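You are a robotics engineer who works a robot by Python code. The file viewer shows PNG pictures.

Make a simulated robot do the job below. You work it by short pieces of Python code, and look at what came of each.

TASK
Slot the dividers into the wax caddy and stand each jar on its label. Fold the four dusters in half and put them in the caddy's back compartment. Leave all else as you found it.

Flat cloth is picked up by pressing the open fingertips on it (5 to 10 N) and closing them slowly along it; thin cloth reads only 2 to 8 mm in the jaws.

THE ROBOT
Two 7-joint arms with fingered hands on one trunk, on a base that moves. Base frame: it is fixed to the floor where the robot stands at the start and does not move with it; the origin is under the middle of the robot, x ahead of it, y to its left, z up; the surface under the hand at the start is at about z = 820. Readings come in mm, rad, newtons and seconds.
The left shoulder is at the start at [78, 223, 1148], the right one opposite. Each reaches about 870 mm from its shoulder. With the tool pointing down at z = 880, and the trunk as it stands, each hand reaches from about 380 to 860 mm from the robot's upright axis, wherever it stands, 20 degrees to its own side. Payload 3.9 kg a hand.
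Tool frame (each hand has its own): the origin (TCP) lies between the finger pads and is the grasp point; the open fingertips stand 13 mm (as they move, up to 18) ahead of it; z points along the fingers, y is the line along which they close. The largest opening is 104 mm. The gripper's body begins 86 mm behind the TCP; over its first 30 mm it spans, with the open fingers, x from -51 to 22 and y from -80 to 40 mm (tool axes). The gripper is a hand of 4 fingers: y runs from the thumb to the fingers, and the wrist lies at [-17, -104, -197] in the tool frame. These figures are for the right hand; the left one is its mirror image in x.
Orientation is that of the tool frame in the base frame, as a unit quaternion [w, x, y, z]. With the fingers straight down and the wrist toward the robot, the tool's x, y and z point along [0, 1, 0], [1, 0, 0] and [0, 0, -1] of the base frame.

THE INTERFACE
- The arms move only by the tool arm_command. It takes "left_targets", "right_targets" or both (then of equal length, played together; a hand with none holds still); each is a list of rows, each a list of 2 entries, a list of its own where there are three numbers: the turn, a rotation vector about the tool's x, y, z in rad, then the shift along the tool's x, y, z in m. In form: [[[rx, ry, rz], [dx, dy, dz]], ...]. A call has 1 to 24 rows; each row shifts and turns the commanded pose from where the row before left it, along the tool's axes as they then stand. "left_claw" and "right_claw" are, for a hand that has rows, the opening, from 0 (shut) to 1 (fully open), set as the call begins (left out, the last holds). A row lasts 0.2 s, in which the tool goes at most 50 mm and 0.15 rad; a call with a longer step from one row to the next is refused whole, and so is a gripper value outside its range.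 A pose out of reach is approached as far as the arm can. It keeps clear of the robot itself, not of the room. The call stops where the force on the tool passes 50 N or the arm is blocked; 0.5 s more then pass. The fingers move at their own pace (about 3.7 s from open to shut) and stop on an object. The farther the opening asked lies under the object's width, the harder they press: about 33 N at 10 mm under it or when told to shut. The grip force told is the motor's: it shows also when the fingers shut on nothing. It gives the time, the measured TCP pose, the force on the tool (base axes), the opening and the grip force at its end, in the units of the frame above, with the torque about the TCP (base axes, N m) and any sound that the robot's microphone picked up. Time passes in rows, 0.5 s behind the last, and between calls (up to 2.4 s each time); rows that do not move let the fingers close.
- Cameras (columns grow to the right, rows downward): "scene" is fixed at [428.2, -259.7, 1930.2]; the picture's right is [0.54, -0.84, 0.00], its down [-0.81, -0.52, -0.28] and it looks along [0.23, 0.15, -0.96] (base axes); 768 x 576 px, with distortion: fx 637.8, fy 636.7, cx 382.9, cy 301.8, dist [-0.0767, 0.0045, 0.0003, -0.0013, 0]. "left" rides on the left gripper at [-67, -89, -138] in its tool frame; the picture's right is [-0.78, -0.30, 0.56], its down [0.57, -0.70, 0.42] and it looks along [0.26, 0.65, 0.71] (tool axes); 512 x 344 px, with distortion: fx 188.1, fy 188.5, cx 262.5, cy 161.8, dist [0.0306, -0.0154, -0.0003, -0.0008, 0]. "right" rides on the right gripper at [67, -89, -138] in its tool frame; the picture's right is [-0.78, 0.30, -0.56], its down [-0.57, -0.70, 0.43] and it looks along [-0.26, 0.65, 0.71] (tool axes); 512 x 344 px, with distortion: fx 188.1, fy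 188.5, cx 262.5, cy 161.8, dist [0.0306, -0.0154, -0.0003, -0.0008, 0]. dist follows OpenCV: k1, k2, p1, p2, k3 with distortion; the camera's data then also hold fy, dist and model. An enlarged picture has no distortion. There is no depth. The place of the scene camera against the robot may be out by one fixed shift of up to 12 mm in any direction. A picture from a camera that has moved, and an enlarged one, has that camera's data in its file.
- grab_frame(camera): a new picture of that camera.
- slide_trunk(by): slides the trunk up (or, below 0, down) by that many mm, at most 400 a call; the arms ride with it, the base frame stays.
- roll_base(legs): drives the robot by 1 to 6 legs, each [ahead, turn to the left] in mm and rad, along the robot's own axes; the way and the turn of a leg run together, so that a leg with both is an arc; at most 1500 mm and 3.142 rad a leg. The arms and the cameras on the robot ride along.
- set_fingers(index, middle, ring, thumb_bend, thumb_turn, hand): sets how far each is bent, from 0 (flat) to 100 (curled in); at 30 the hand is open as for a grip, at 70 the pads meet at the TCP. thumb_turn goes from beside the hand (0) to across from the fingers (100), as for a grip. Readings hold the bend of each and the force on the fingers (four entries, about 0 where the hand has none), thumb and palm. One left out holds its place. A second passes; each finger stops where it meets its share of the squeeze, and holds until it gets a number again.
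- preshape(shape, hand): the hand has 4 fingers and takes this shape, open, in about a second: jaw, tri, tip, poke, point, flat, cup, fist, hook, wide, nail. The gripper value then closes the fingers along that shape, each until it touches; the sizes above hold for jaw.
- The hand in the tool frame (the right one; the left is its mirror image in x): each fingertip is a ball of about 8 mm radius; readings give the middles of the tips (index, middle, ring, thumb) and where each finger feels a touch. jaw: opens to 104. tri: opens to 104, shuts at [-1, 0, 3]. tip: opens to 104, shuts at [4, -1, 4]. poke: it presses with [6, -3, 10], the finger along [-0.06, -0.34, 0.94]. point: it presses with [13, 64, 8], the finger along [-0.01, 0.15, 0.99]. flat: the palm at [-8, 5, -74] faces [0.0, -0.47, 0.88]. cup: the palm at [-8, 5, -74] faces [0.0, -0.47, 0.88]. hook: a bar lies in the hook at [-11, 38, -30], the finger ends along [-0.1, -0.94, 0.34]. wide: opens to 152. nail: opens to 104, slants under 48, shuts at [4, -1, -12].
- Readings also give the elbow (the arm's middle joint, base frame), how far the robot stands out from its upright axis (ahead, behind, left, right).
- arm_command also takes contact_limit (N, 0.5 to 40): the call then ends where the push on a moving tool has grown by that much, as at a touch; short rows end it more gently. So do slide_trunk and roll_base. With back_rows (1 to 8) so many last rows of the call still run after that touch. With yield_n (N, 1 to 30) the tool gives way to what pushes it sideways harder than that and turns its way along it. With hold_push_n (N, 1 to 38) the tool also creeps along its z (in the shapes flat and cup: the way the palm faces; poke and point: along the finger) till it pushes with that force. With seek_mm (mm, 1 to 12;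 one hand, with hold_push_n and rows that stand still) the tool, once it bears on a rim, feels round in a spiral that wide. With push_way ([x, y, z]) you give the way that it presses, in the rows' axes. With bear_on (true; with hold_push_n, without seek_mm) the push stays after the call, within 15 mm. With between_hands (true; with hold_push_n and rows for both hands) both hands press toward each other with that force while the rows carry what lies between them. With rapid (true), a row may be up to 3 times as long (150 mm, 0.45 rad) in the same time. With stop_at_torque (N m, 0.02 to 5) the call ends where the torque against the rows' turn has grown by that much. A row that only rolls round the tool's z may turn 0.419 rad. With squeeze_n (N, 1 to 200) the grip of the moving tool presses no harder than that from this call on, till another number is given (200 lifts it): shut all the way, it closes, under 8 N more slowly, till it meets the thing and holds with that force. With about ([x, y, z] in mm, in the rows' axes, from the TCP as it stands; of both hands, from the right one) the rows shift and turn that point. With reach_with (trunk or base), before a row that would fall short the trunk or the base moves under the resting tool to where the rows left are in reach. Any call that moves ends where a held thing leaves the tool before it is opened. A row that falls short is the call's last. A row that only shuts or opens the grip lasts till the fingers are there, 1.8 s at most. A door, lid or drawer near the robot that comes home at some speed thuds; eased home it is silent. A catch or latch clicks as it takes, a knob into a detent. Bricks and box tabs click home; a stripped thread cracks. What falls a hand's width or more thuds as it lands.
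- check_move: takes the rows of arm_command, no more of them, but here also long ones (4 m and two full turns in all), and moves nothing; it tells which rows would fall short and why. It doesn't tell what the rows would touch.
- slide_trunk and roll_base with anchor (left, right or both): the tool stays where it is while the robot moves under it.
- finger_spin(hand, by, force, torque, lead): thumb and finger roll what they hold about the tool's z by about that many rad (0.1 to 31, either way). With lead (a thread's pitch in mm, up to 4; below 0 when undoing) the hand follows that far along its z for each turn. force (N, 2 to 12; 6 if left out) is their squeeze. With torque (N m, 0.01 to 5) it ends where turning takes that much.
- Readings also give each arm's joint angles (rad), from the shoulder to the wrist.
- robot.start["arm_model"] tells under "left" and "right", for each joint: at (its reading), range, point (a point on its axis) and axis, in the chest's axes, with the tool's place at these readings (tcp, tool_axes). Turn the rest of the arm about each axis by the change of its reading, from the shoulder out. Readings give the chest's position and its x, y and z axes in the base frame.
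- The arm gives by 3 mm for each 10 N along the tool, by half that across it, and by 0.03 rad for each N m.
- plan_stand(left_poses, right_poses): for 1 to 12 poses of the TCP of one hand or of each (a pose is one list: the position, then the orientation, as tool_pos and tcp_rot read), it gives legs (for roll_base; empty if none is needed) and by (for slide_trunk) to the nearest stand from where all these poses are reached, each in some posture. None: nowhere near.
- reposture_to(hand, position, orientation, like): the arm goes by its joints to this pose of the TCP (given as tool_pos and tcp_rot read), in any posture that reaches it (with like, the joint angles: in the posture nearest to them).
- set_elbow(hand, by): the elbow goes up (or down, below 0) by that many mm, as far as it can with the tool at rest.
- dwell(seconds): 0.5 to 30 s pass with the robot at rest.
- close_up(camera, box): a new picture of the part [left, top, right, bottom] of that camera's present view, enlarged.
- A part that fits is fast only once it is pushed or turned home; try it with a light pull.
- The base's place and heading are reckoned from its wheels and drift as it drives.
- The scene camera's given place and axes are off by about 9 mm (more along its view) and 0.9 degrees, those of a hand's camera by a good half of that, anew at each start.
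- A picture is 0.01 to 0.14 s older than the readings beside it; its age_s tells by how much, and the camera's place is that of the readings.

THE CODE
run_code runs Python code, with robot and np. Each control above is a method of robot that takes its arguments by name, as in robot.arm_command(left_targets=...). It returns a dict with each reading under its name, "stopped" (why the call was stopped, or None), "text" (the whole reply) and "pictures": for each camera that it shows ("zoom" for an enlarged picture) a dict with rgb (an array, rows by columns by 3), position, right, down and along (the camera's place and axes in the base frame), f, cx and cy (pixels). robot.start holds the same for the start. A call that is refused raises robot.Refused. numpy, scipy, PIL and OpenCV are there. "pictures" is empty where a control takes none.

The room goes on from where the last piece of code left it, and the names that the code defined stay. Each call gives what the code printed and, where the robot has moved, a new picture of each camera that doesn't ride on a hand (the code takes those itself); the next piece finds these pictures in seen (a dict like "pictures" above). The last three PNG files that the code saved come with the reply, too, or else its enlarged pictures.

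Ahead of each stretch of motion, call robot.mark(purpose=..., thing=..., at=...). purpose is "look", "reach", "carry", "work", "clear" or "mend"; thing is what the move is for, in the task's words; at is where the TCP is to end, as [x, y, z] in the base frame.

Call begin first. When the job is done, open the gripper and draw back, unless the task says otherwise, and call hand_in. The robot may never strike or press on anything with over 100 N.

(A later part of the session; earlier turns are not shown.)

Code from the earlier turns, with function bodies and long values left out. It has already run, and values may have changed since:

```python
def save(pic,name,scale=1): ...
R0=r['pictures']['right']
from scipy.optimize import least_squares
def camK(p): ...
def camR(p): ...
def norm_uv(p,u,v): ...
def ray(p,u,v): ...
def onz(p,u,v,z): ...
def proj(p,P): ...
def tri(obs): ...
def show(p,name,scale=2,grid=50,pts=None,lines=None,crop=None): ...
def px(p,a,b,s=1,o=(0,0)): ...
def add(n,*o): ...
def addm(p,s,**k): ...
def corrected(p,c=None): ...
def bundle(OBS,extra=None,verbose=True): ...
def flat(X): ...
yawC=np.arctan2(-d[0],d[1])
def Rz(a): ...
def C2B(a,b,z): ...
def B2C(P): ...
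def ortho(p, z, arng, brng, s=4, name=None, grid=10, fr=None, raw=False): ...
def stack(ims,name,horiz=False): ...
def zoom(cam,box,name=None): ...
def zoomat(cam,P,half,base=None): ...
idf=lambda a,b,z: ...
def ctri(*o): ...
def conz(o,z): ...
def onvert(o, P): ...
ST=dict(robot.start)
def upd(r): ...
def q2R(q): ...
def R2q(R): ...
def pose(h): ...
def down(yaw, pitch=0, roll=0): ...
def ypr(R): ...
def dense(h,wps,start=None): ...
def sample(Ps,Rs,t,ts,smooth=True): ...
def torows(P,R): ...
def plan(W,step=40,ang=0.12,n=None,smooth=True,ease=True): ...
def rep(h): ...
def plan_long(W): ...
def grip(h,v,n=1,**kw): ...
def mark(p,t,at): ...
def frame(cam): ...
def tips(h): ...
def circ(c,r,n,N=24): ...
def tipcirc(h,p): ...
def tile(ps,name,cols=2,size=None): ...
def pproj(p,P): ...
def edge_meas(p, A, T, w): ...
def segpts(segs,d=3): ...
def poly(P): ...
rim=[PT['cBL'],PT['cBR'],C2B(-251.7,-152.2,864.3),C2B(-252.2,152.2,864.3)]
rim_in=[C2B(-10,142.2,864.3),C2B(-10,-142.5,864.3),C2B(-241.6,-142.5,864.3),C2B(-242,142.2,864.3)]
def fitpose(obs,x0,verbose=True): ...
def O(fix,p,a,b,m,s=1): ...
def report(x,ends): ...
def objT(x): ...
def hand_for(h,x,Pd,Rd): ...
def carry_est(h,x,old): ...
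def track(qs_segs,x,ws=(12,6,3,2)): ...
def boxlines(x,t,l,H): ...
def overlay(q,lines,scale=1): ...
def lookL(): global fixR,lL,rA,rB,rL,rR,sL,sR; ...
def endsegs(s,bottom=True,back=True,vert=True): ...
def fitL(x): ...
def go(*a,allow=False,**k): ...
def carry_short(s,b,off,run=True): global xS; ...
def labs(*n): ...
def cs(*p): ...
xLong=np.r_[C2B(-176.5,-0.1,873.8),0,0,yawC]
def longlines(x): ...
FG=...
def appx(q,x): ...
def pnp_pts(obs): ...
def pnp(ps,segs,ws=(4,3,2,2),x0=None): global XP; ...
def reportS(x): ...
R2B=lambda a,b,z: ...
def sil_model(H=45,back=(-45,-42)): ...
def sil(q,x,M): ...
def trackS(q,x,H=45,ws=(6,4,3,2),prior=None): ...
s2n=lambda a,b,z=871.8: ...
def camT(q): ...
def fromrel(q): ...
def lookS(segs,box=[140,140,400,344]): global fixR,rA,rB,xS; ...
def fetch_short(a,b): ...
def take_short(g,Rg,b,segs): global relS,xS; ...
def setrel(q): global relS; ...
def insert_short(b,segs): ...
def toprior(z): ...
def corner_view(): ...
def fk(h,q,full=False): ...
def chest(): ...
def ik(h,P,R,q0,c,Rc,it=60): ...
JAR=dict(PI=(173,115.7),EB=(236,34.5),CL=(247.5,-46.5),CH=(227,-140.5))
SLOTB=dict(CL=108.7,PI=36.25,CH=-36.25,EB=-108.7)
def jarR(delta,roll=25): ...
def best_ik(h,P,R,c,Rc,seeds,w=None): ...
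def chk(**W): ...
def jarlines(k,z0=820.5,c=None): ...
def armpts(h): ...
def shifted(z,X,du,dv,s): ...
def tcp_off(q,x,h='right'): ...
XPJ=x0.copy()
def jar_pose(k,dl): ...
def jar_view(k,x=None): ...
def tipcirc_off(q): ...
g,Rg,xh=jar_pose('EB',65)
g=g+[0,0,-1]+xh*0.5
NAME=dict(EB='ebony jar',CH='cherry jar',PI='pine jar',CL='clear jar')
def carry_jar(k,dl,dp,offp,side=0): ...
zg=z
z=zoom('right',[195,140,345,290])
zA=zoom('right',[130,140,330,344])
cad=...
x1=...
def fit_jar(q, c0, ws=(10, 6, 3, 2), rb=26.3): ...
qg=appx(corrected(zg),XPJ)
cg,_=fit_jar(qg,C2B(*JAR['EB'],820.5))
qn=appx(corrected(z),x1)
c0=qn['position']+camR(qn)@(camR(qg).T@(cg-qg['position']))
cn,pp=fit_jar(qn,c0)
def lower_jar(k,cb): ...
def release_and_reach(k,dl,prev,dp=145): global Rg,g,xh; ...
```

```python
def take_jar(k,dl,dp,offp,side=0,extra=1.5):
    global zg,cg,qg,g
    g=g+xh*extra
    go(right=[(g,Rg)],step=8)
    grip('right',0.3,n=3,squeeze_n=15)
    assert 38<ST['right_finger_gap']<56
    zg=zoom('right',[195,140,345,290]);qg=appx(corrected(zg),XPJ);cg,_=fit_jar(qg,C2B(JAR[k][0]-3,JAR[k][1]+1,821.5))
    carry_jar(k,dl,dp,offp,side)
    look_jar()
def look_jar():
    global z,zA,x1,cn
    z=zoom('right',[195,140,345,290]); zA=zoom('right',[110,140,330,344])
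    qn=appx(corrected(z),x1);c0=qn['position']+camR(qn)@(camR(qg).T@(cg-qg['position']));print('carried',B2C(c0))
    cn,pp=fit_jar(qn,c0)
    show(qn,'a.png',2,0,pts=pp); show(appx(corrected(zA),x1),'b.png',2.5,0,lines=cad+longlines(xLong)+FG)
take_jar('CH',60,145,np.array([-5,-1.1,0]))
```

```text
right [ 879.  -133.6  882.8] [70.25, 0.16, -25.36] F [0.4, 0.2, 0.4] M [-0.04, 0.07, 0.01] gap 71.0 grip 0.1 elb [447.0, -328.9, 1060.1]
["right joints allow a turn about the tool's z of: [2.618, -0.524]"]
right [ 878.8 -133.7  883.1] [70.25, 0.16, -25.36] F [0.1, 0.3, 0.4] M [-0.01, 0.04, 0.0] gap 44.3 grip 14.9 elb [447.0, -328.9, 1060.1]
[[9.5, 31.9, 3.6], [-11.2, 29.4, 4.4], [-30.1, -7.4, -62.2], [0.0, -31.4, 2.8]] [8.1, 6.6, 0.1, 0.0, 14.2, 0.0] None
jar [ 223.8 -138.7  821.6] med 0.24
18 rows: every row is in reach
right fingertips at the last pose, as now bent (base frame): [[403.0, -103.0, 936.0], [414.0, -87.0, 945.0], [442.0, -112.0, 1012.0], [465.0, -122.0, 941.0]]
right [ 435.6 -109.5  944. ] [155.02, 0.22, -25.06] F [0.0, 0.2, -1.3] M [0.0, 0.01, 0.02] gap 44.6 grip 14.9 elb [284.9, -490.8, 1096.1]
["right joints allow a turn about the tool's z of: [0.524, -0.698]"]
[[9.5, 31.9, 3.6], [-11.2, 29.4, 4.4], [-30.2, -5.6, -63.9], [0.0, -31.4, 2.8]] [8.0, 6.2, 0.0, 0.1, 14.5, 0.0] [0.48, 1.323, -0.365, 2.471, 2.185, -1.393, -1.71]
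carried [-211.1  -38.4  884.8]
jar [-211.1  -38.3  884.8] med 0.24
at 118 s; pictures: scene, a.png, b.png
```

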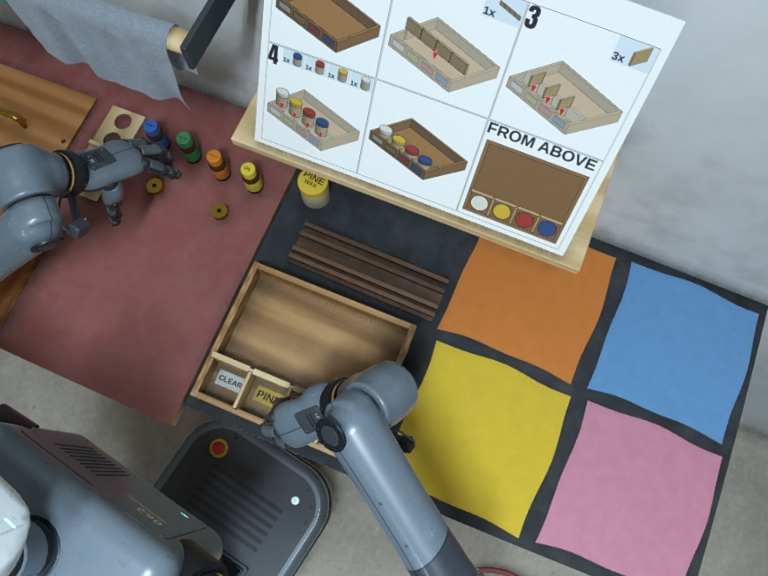

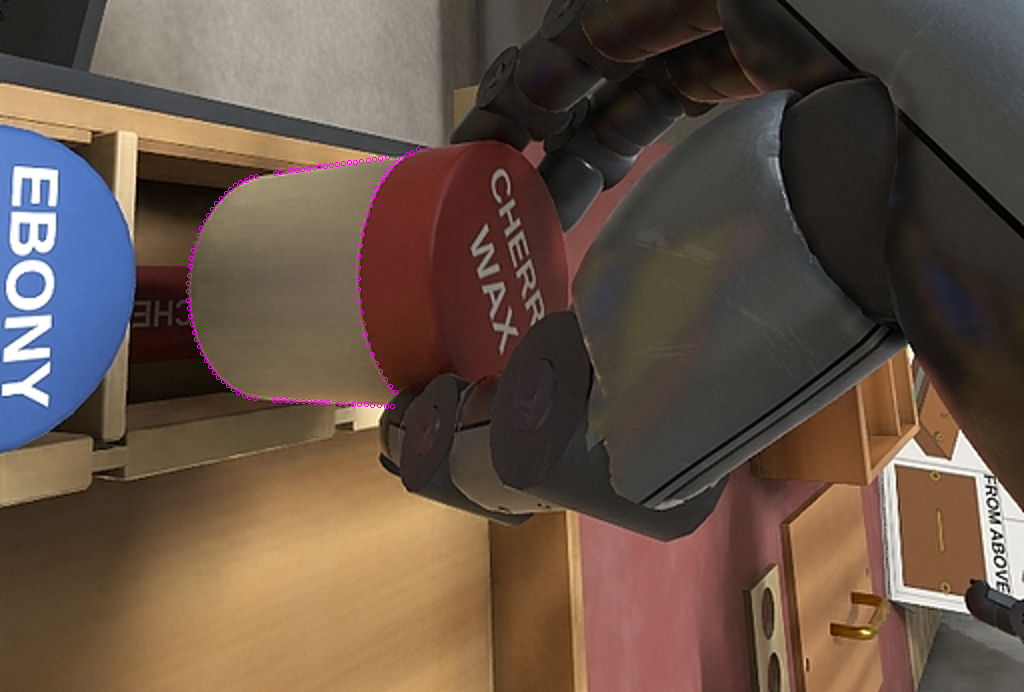

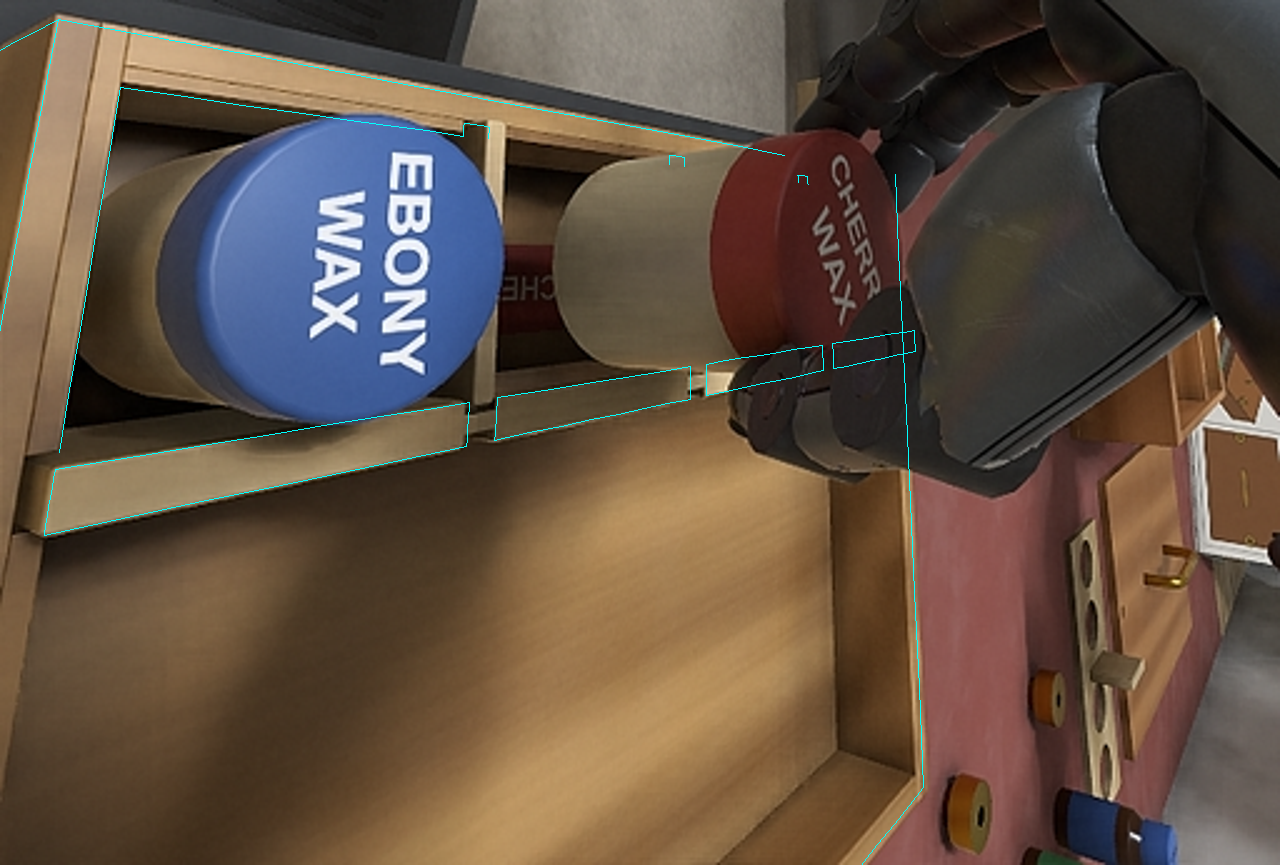

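```python
lower_jar('CH',B2C(cn)-[0,0,1])
```

```text
STOPPED stopped in row 13 (right hand): the force on the tool changed by as much as was asked; the commanded pose now lies on the row's line, as far along as the tool got
right [ 435.9 -106.8  889.2] [154.92, 0.2, -25.08] F [-0.2, 0.0, -0.1] M [-0.02, -0.08, -0.02] gap 45.0 grip 15.2 elb [280.3, -487.0, 1071.0]
["right joints allow a turn about the tool's z of: [0.698, -0.873]", "stopped in row 13 (right hand): the force on the tool changed by as much as was asked; the commanded pose now lies on the row's line, as far along as the tool got"]
went down 54.799999999999955 expected 54.962414311654356
at 121 s; pictures: scene, a.png
```

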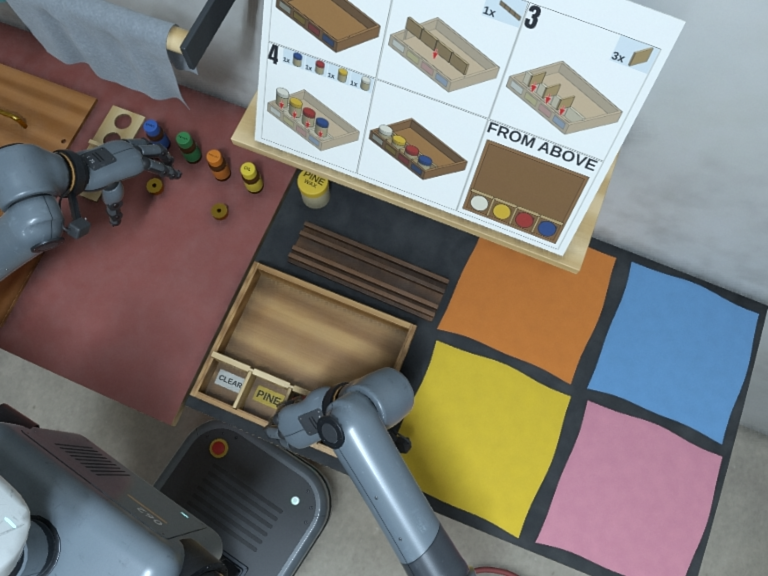

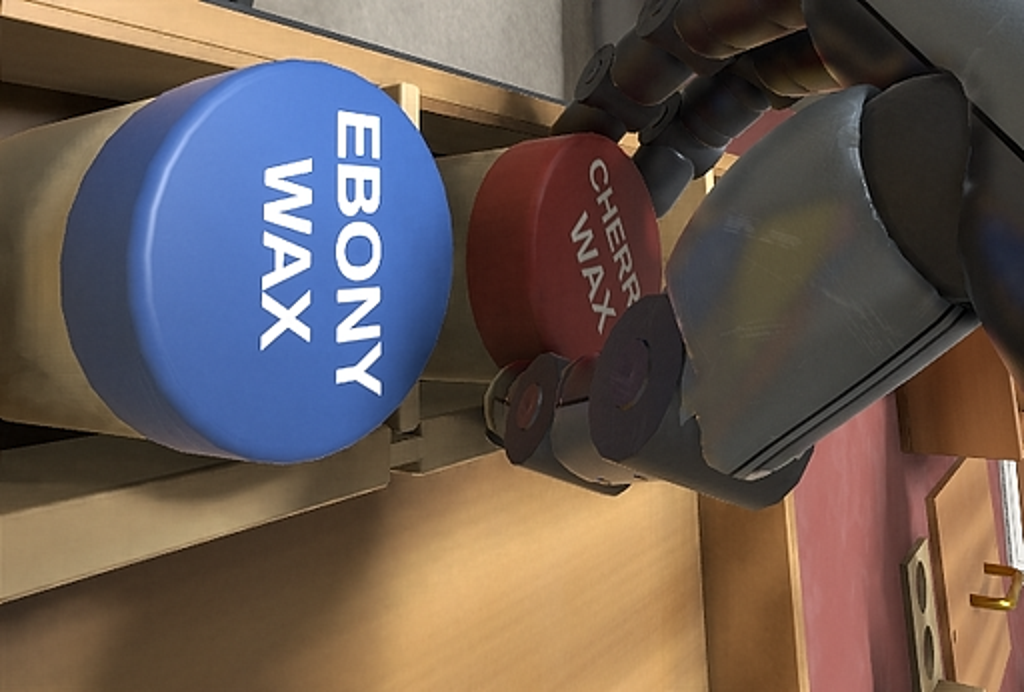

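```python
cj=release_and_reach('PI',55,'CH')
```

```text
right [ 435.8 -106.8  889.3] [154.88, 0.13, -24.96] F [-0.3, 0.1, 0.0] M [-0.01, -0.04, -0.02] gap 63.9 grip 0.0 elb [280.3, -487.0, 1071.0]
[[9.8, 40.2, 3.7], [-10.6, 40.3, 4.9], [-29.8, -7.3, -55.1], [-0.4, -40.9, 2.4]] [0.0, 0.0, 0.0, 0.0, 0.1, 0.1] None
19 rows: every row is in reach
right fingertips at the last pose, as now bent (base frame): [[792.0, 148.0, 875.0], [809.0, 140.0, 884.0], [782.0, 100.0, 946.0], [766.0, 71.0, 880.0]]
right [767.2 114.8 896.5] [65.21, -0.06, -24.45] F [-0.1, 0.0, -0.1] M [0.01, -0.02, 0.01] gap 71.3 grip 0.0 elb [459.9, -234.8, 1035.0]
["right joints allow a turn about the tool's z of: [1.745, -1.047]"]
jar [170.  114.2 821.3] med 0.24
at 127 s; pictures: scene, a.png
```

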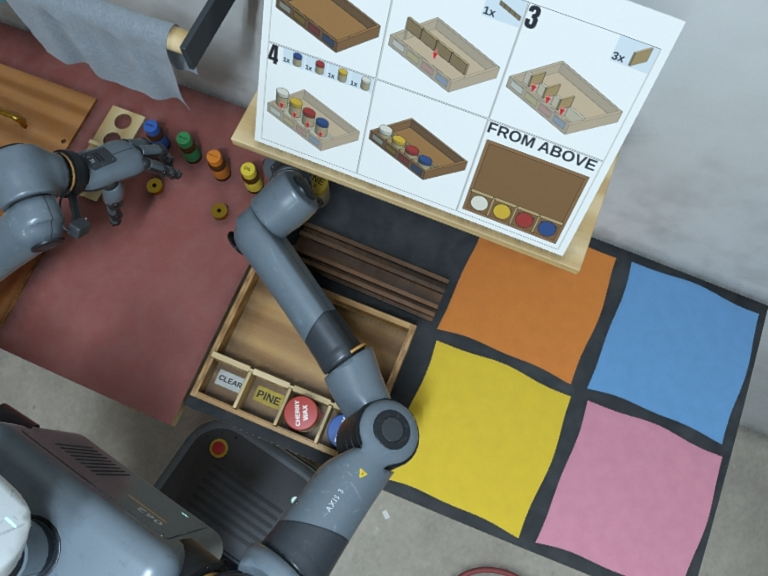

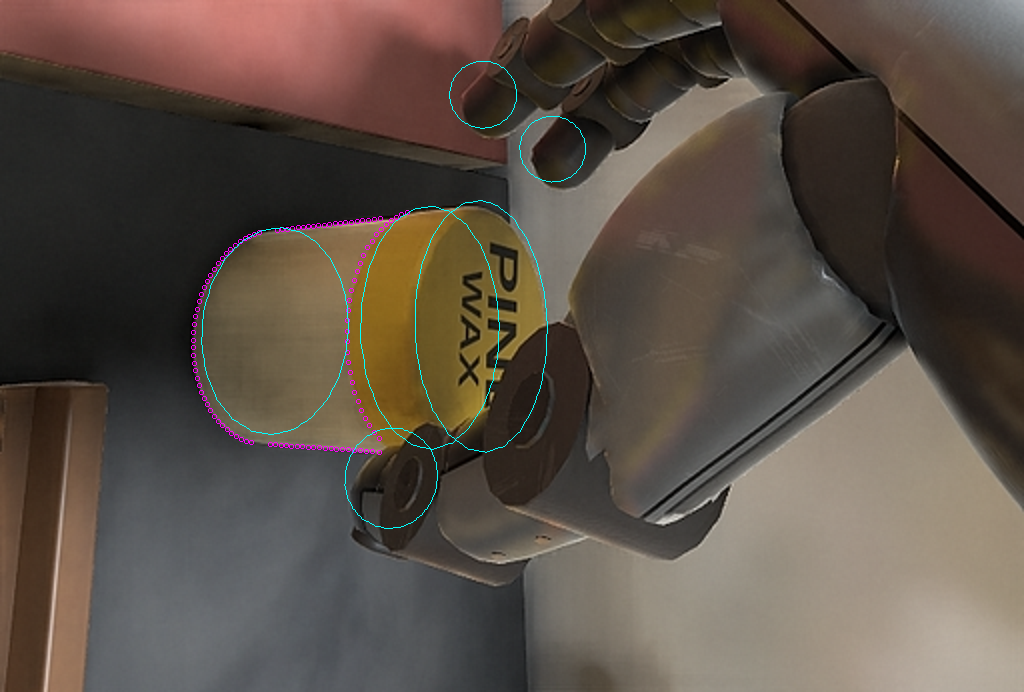

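```python
def carry_jar(k,dl,dp,offp,side=0):
    P,R=pose('right');a0,b0,_=B2C(P);z0=P[2]
    Rp=jarR(dp);pl=C2B(-211.3,SLOTB[k],z0+60)-offp
    W=[(P+[0,0,10],R),(C2B(a0-14,b0,z0+26),R),(C2B(130,b0,z0+35),R)] if a0<200 else [(P+[0,0,9],R),(C2B(min(a0-25,190),b0,z0+22),R),(C2B(135,b0,z0+30),R)]
    W+=[(C2B(45,b0*.8+.2*SLOTB[k],z0+68),jarR(dl+.2*(dp-dl))),(C2B(-100,b0*.3+.7*SLOTB[k],z0+80),jarR(dl+.75*(dp-dl))),(pl+[14,0,12],jarR(dp-1)),(pl,Rp)]
    r=go(right=W+[(pl-[0,0,55],Rp)],check=True);assert 'every row is in reach' in r['text']
    mark('carry',NAME[k],pl)
    go(right=W,step=30,ang=0.125);print(ST['right_fingertips'],ST['right_finger forces'],ST['right_joint angles'])
g=g+Rz(yawC)@np.array([0.3,-2,0])
take_jar('PI',55,148,np.array([-5,-3.5,0]))
```

```text
right [781.6 108.1 883. ] [65.2, -0.24, -25.26] F [-0.2, 0.4, 0.9] M [-0.08, 0.04, -0.03] gap 71.3 grip 0.1 elb [459.1, -233.1, 1033.0]
["right joints allow a turn about the tool's z of: [1.745, -1.047]"]
right [781.6 108.2 883.3] [65.2, -0.24, -25.26] F [0.2, 0.3, 0.7] M [-0.05, 0.05, 0.0] gap 45.0 grip 15.5 elb [459.1, -233.1, 1033.0]
[[10.3, 31.3, 3.9], [-10.8, 28.7, 4.0], [-30.7, -7.0, -62.2], [-0.1, -31.9, 2.6]] [7.0, 7.1, 0.0, 0.1, 14.2, 0.0] None
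jar [171.2 115.8 821.1] med 0.22
20 rows: every row is in reach
right fingertips at the last pose, as now bent (base frame): [[391.0, -31.0, 881.0], [400.0, -14.0, 890.0], [430.0, -38.0, 958.0], [453.0, -47.0, 887.0]]
right [422.5 -35.7 944.1] [157.89, 0.05, -24.46] F [-0.4, -0.1, -1.2] M [0.02, -0.05, -0.02] gap 44.6 grip 15.5 elb [347.2, -447.0, 1054.0]
["right joints allow a turn about the tool's z of: [0.175, -1.222]"]
[[10.3, 31.3, 3.9], [-11.6, 29.5, 4.3], [-29.6, -4.8, -63.9], [-0.1, -31.9, 2.6]] [7.2, 6.5, 0.1, 0.0, 13.7, 0.0] [0.672, 1.058, -0.581, 2.482, 2.0, -1.398, -1.485]
carried [-210.9   37.2  884.4]
jar [-210.6   37.3  884.6] med 0.24
at 134 s; pictures: scene, a.png, b.png
```

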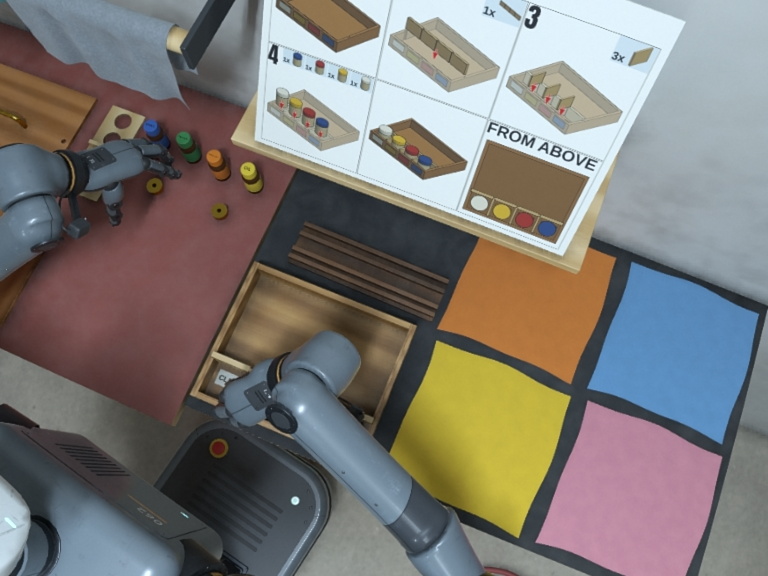

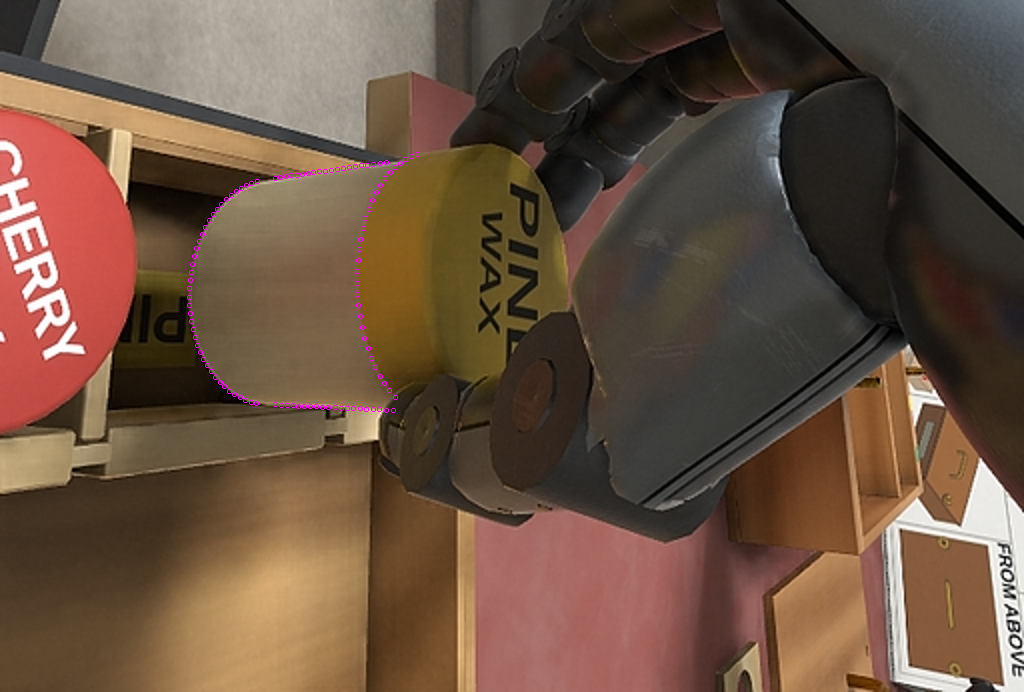

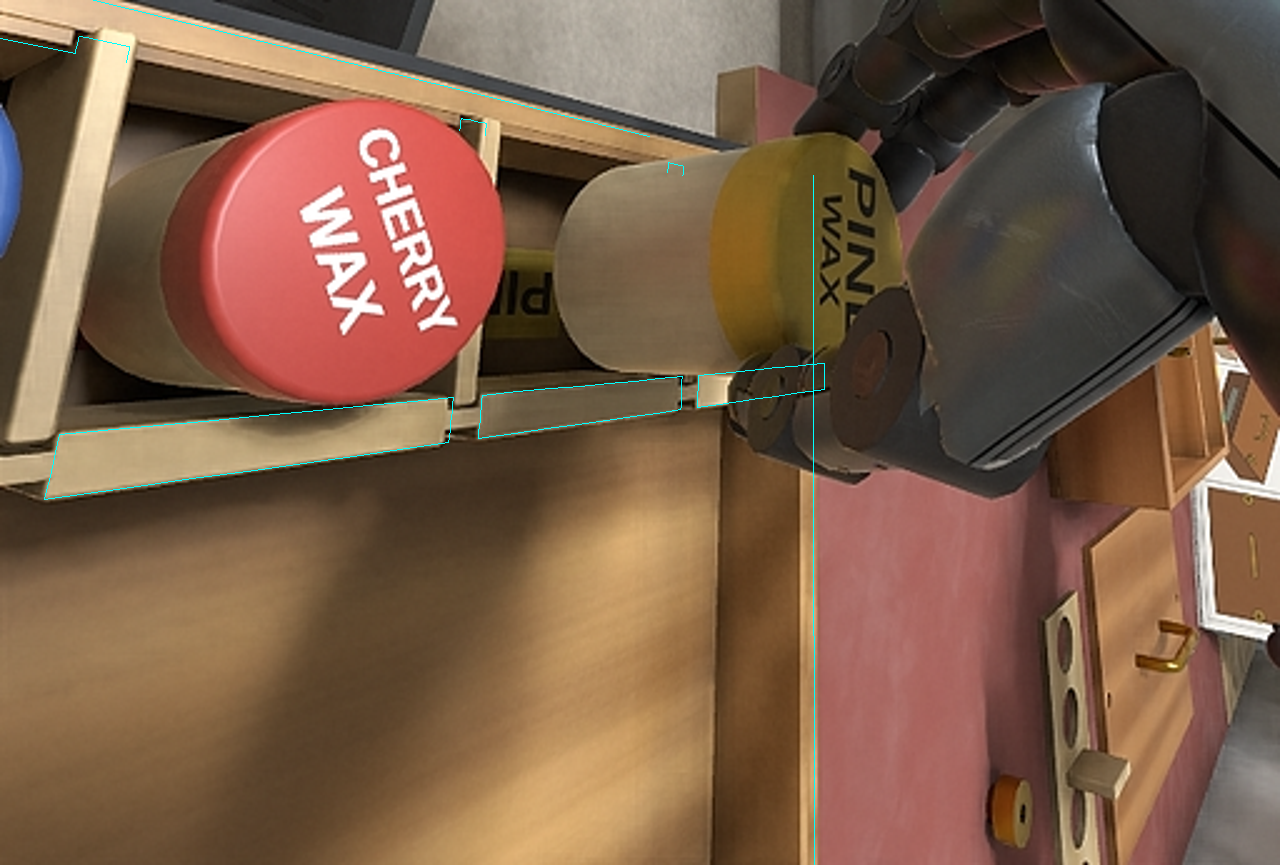

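```python
z0=pose('right')[0][2]
lower_jar('PI',B2C(cn)-[0,0,1])
assert abs(pose('right')[0][2]-889.3)<2.5
cj=release_and_reach('CL',75,'PI',148)
```

```text
STOPPED stopped in row 12 (right hand): the force on the tool changed by as much as was asked; the commanded pose now lies on the row's line, as far along as the tool got
right [423.4 -37.  889.7] [158.05, 0.34, -24.86] F [0.1, 0.2, -0.1] M [-0.01, -0.04, -0.01] gap 44.6 grip 14.8 elb [330.9, -447.9, 1034.1]
["right joints allow a turn about the tool's z of: [0.349, -1.222]", "stopped in row 12 (right hand): the force on the tool changed by as much as was asked; the commanded pose now lies on the row's line, as far along as the tool got"]
went down 54.39999999999998 expected 54.79361350159377
right [423.3 -36.9 889.8] [158.05, 0.34, -24.86] F [-0.4, 0.1, 0.0] M [0.0, -0.06, -0.02] gap 65.1 grip 0.0 elb [330.9, -447.9, 1034.1]
[[10.2, 40.2, 3.6], [-11.0, 39.1, 3.8], [-30.2, -7.1, -54.7], [-0.3, -41.0, 3.6]] [0.0, 0.0, 0.0, 0.1, 0.1, 0.0] None
18 rows: every row is in reach
right fingertips at the last pose, as now bent (base frame): [[879.0, 0.0, 873.0], [898.0, -1.0, 881.0], [887.0, -47.0, 943.0], [881.0, -81.0, 878.0]]
right [867.5 -38.4 894. ] [85.19, 0.0, -24.73] F [-0.4, 0.1, 0.3] M [-0.02, -0.04, -0.03] gap 71.6 grip 0.1 elb [466.9, -274.9, 1068.0]
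["right joints allow a turn about the tool's z of: [2.793, -0.349]"]
jar [245.1 -45.6 821.7] med 0.23
at 142 s; pictures: scene, a.png
```

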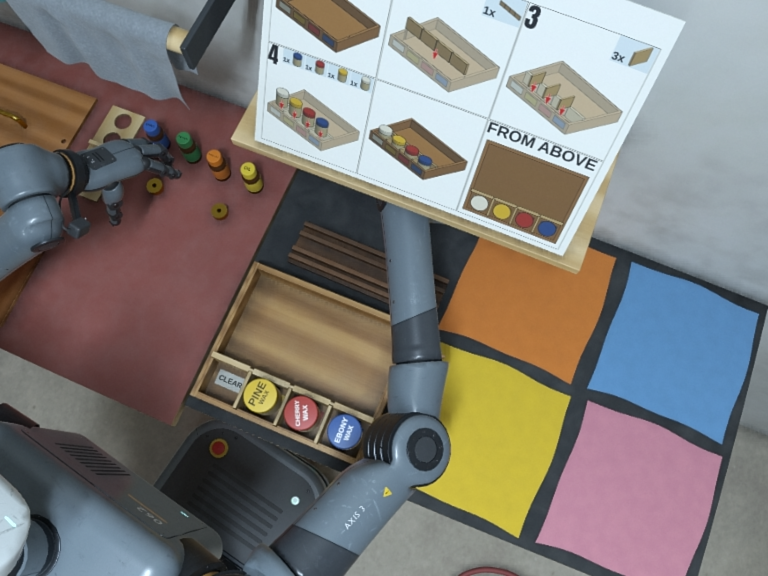

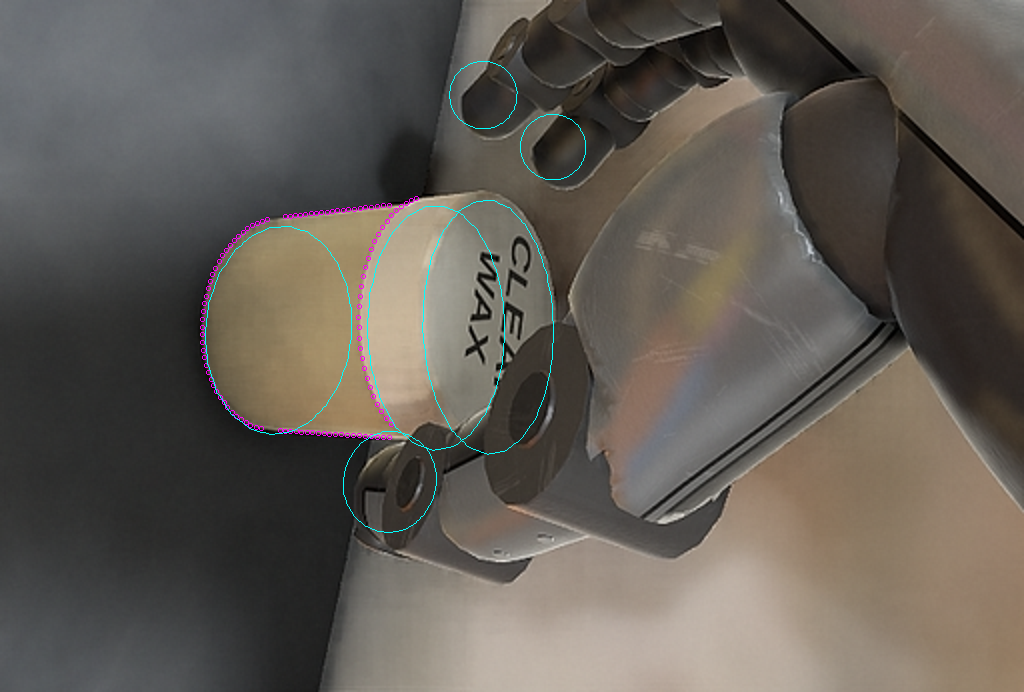

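```python
zt=zoom('right',[195,140,345,290]);q=appx(corrected(zt),XPJ)
print('wall',B2C(onz(q,*px(zt,462,5,2)[1:],820.5)),B2C(onz(q,*px(zt,319,688,2)[1:],820.5)))
g=g+xh*1.5
r=go(right=[(g,Rg)],step=5,contact_limit=4)
assert not r['stopped']
grip('right',0.3,n=3,squeeze_n=15)
assert 38<ST['right_finger_gap']<56
zg=zoom('right',[195,140,345,290]);qg=appx(corrected(zg),XPJ);cg,_=fit_jar(qg,C2B(245,-45.6,821.5))
carry_jar('CL',75,148,np.array([-5.5,-2,0]))
look_jar()
```

```text
wall [291.   89.2 820.5] [ 290.3 -123.9  820.5]
right [881.5 -39.3 883.5] [85.19, -0.0, -24.85] F [-0.3, 0.0, 0.4] M [-0.03, -0.01, -0.01] gap 71.6 grip 0.1 elb [472.8, -254.9, 1074.0]
["right joints allow a turn about the tool's z of: [2.618, -0.175]"]
right [881.5 -39.4 883.3] [85.19, -0.0, -24.85] F [-0.5, -0.1, 0.1] M [0.04, -0.02, -0.01] gap 44.3 grip 15.2 elb [472.8, -254.9, 1074.0]
[[10.5, 30.5, 4.1], [-11.1, 29.2, 4.3], [-30.3, -7.0, -60.2], [-0.9, -31.8, 3.0]] [7.5, 6.7, 0.1, 0.0, 14.0, 0.1] None
jar [244.2 -46.9 821.5] med 0.24
19 rows: every row is in reach
right fingertips at the last pose, as now bent (base frame): [[380.0, 40.0, 880.0], [389.0, 57.0, 889.0], [418.0, 34.0, 955.0], [442.0, 25.0, 885.0]]
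right [410.6  35.1 942.3] [158.01, 0.08, -25.31] F [-0.3, 0.1, -1.0] M [-0.01, -0.05, -0.01] gap 44.0 grip 14.4 elb [393.0, -395.8, 1035.2]
["right joints allow a turn about the tool's z of: [0.349, -1.92]"]
[[10.5, 30.5, 4.1], [-11.1, 29.2, 4.3], [-29.9, -4.0, -64.2], [0.4, -31.9, 2.3]] [8.0, 6.3, 0.0, 0.0, 14.4, 0.0] [0.806, 0.846, -0.775, 2.447, 1.813, -1.333, -1.318]
carried [-208.8  109.8  882.9]
jar [-209.3  110.4  881.3] med 0.41
at 150 s; pictures: scene, a.png, b.png
```

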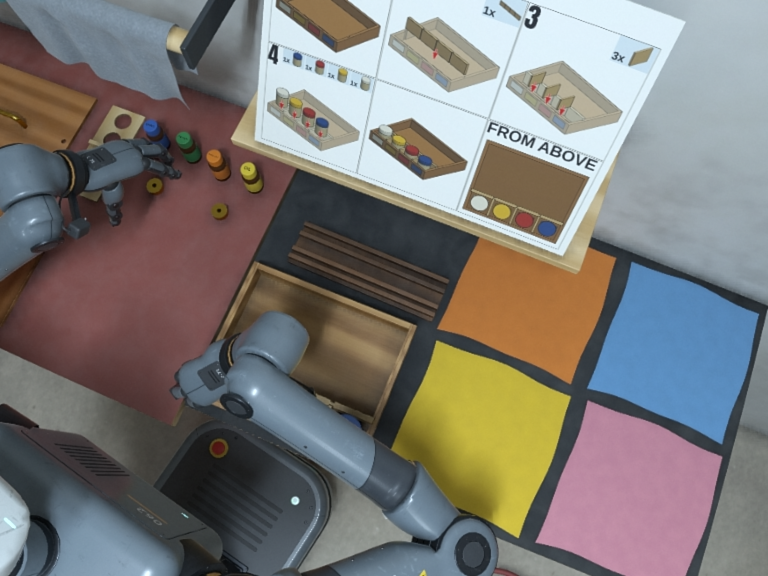

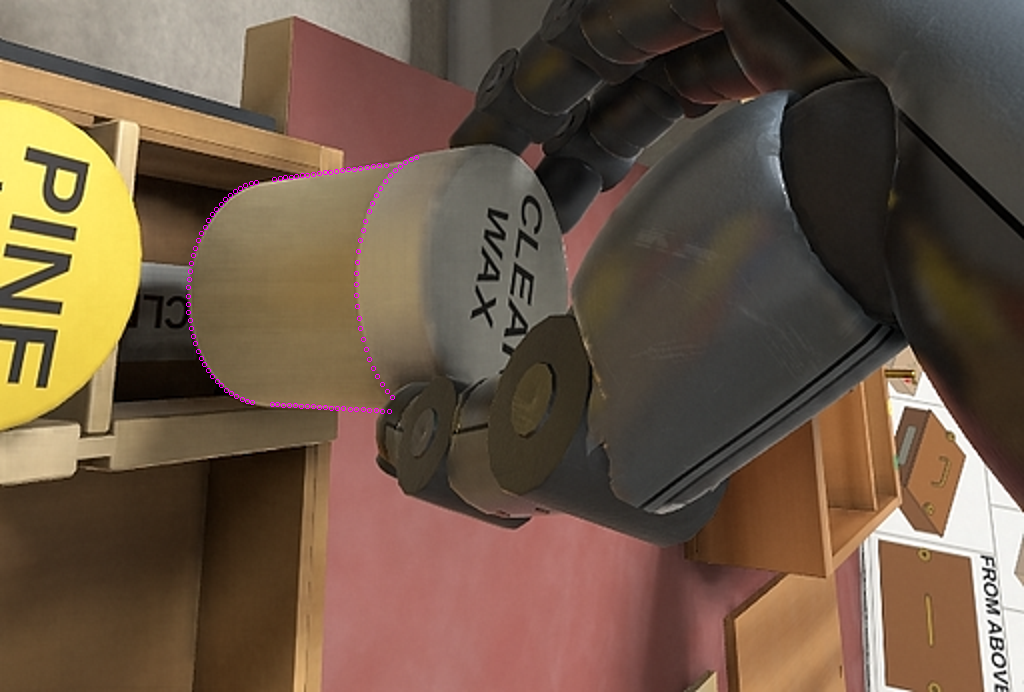

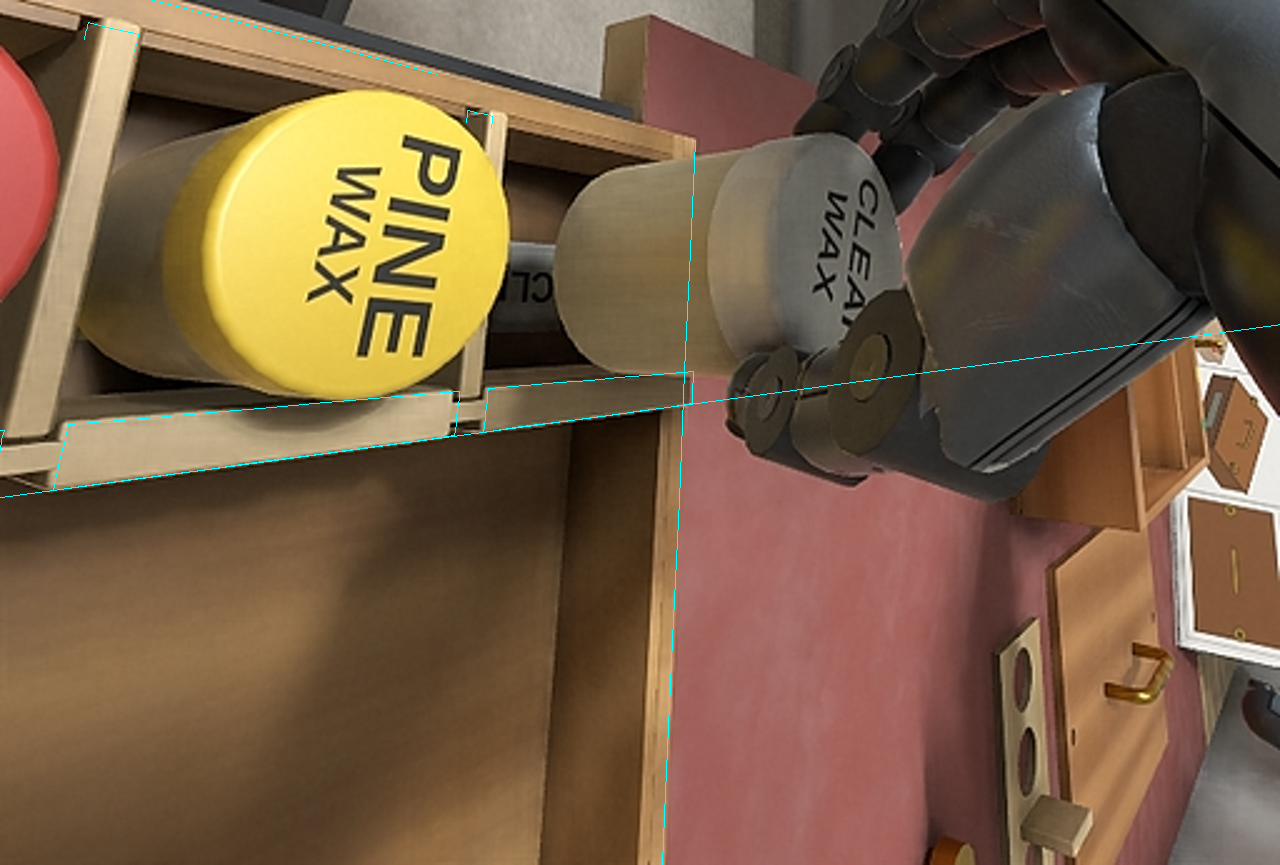

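```python
lower_jar('CL',np.array([-209.0,110,881.8]))
```

```text
STOPPED stopped in row 12 (right hand): the force on the tool changed by as much as was asked; the commanded pose now lies on the row's line, as far along as the tool got
right [410.2  33.9 889.7] [158.01, 0.11, -25.15] F [-0.4, 0.2, -0.6] M [-0.04, -0.07, -0.01] gap 44.3 grip 15.5 elb [375.9, -401.0, 1015.9]
["right joints allow a turn about the tool's z of: [0.524, -2.094]", "stopped in row 12 (right hand): the force on the tool changed by as much as was asked; the commanded pose now lies on the row's line, as far along as the tool got"]
went down 52.59999999999991 expected 53.0
at 153 s; pictures: scene, a.png
```

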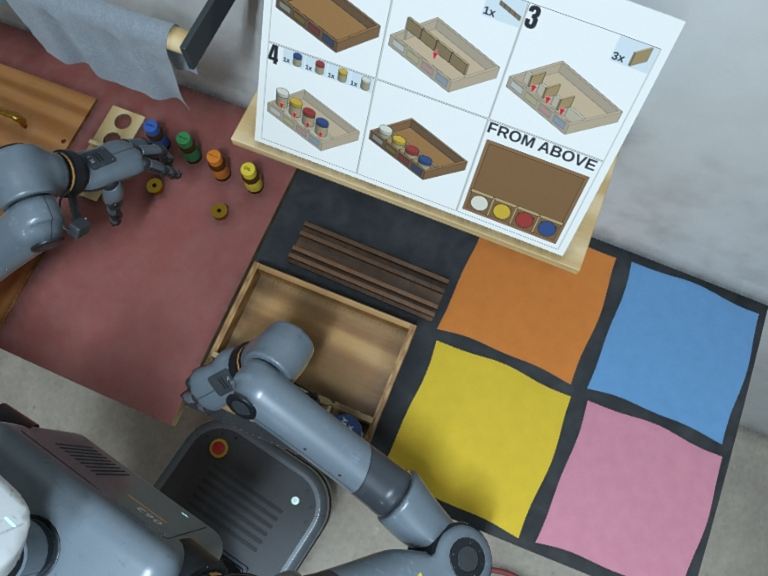

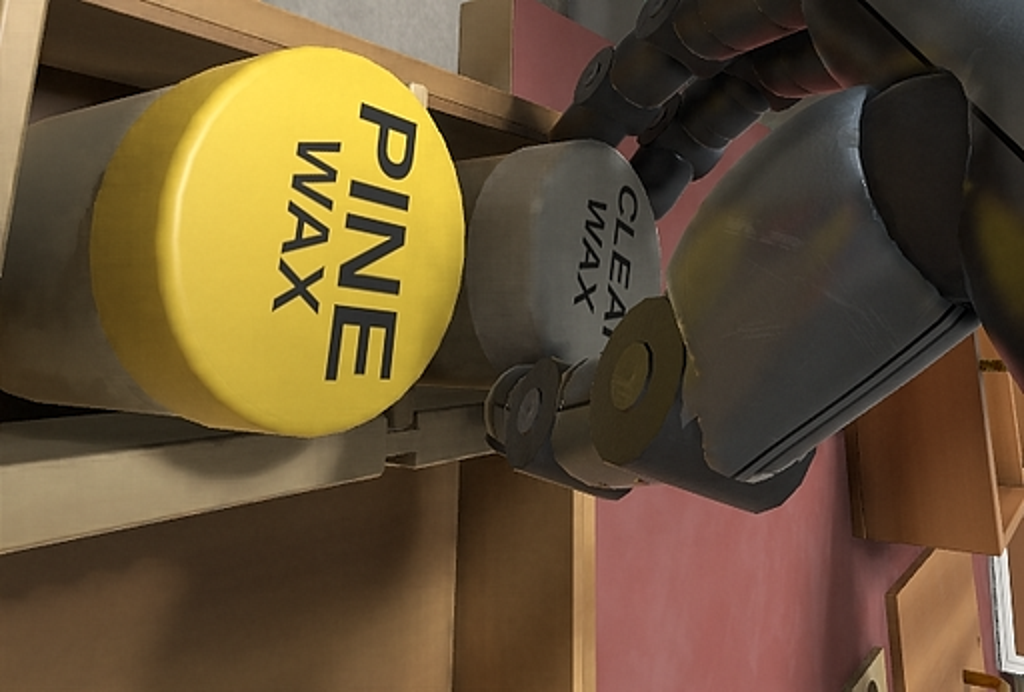

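```python
Sn=frame('scene')
zd=zoom('scene',[370,220,768,576])
im=ortho(zd,821.5,(-300,310),(-780,-150),1.6,'a.png',50)
ortho(R0,0,(-700,300),(-1300,100),0.7,'b.png',100)
show(R0,'c.png',3,0,crop=(130,240,512,344))
print(B2C(np.r_[ST['chest position']]))
```

```text
[-509.3  130.7 1145.6]
at 153 s; pictures: a.png, b.png, c.png
```

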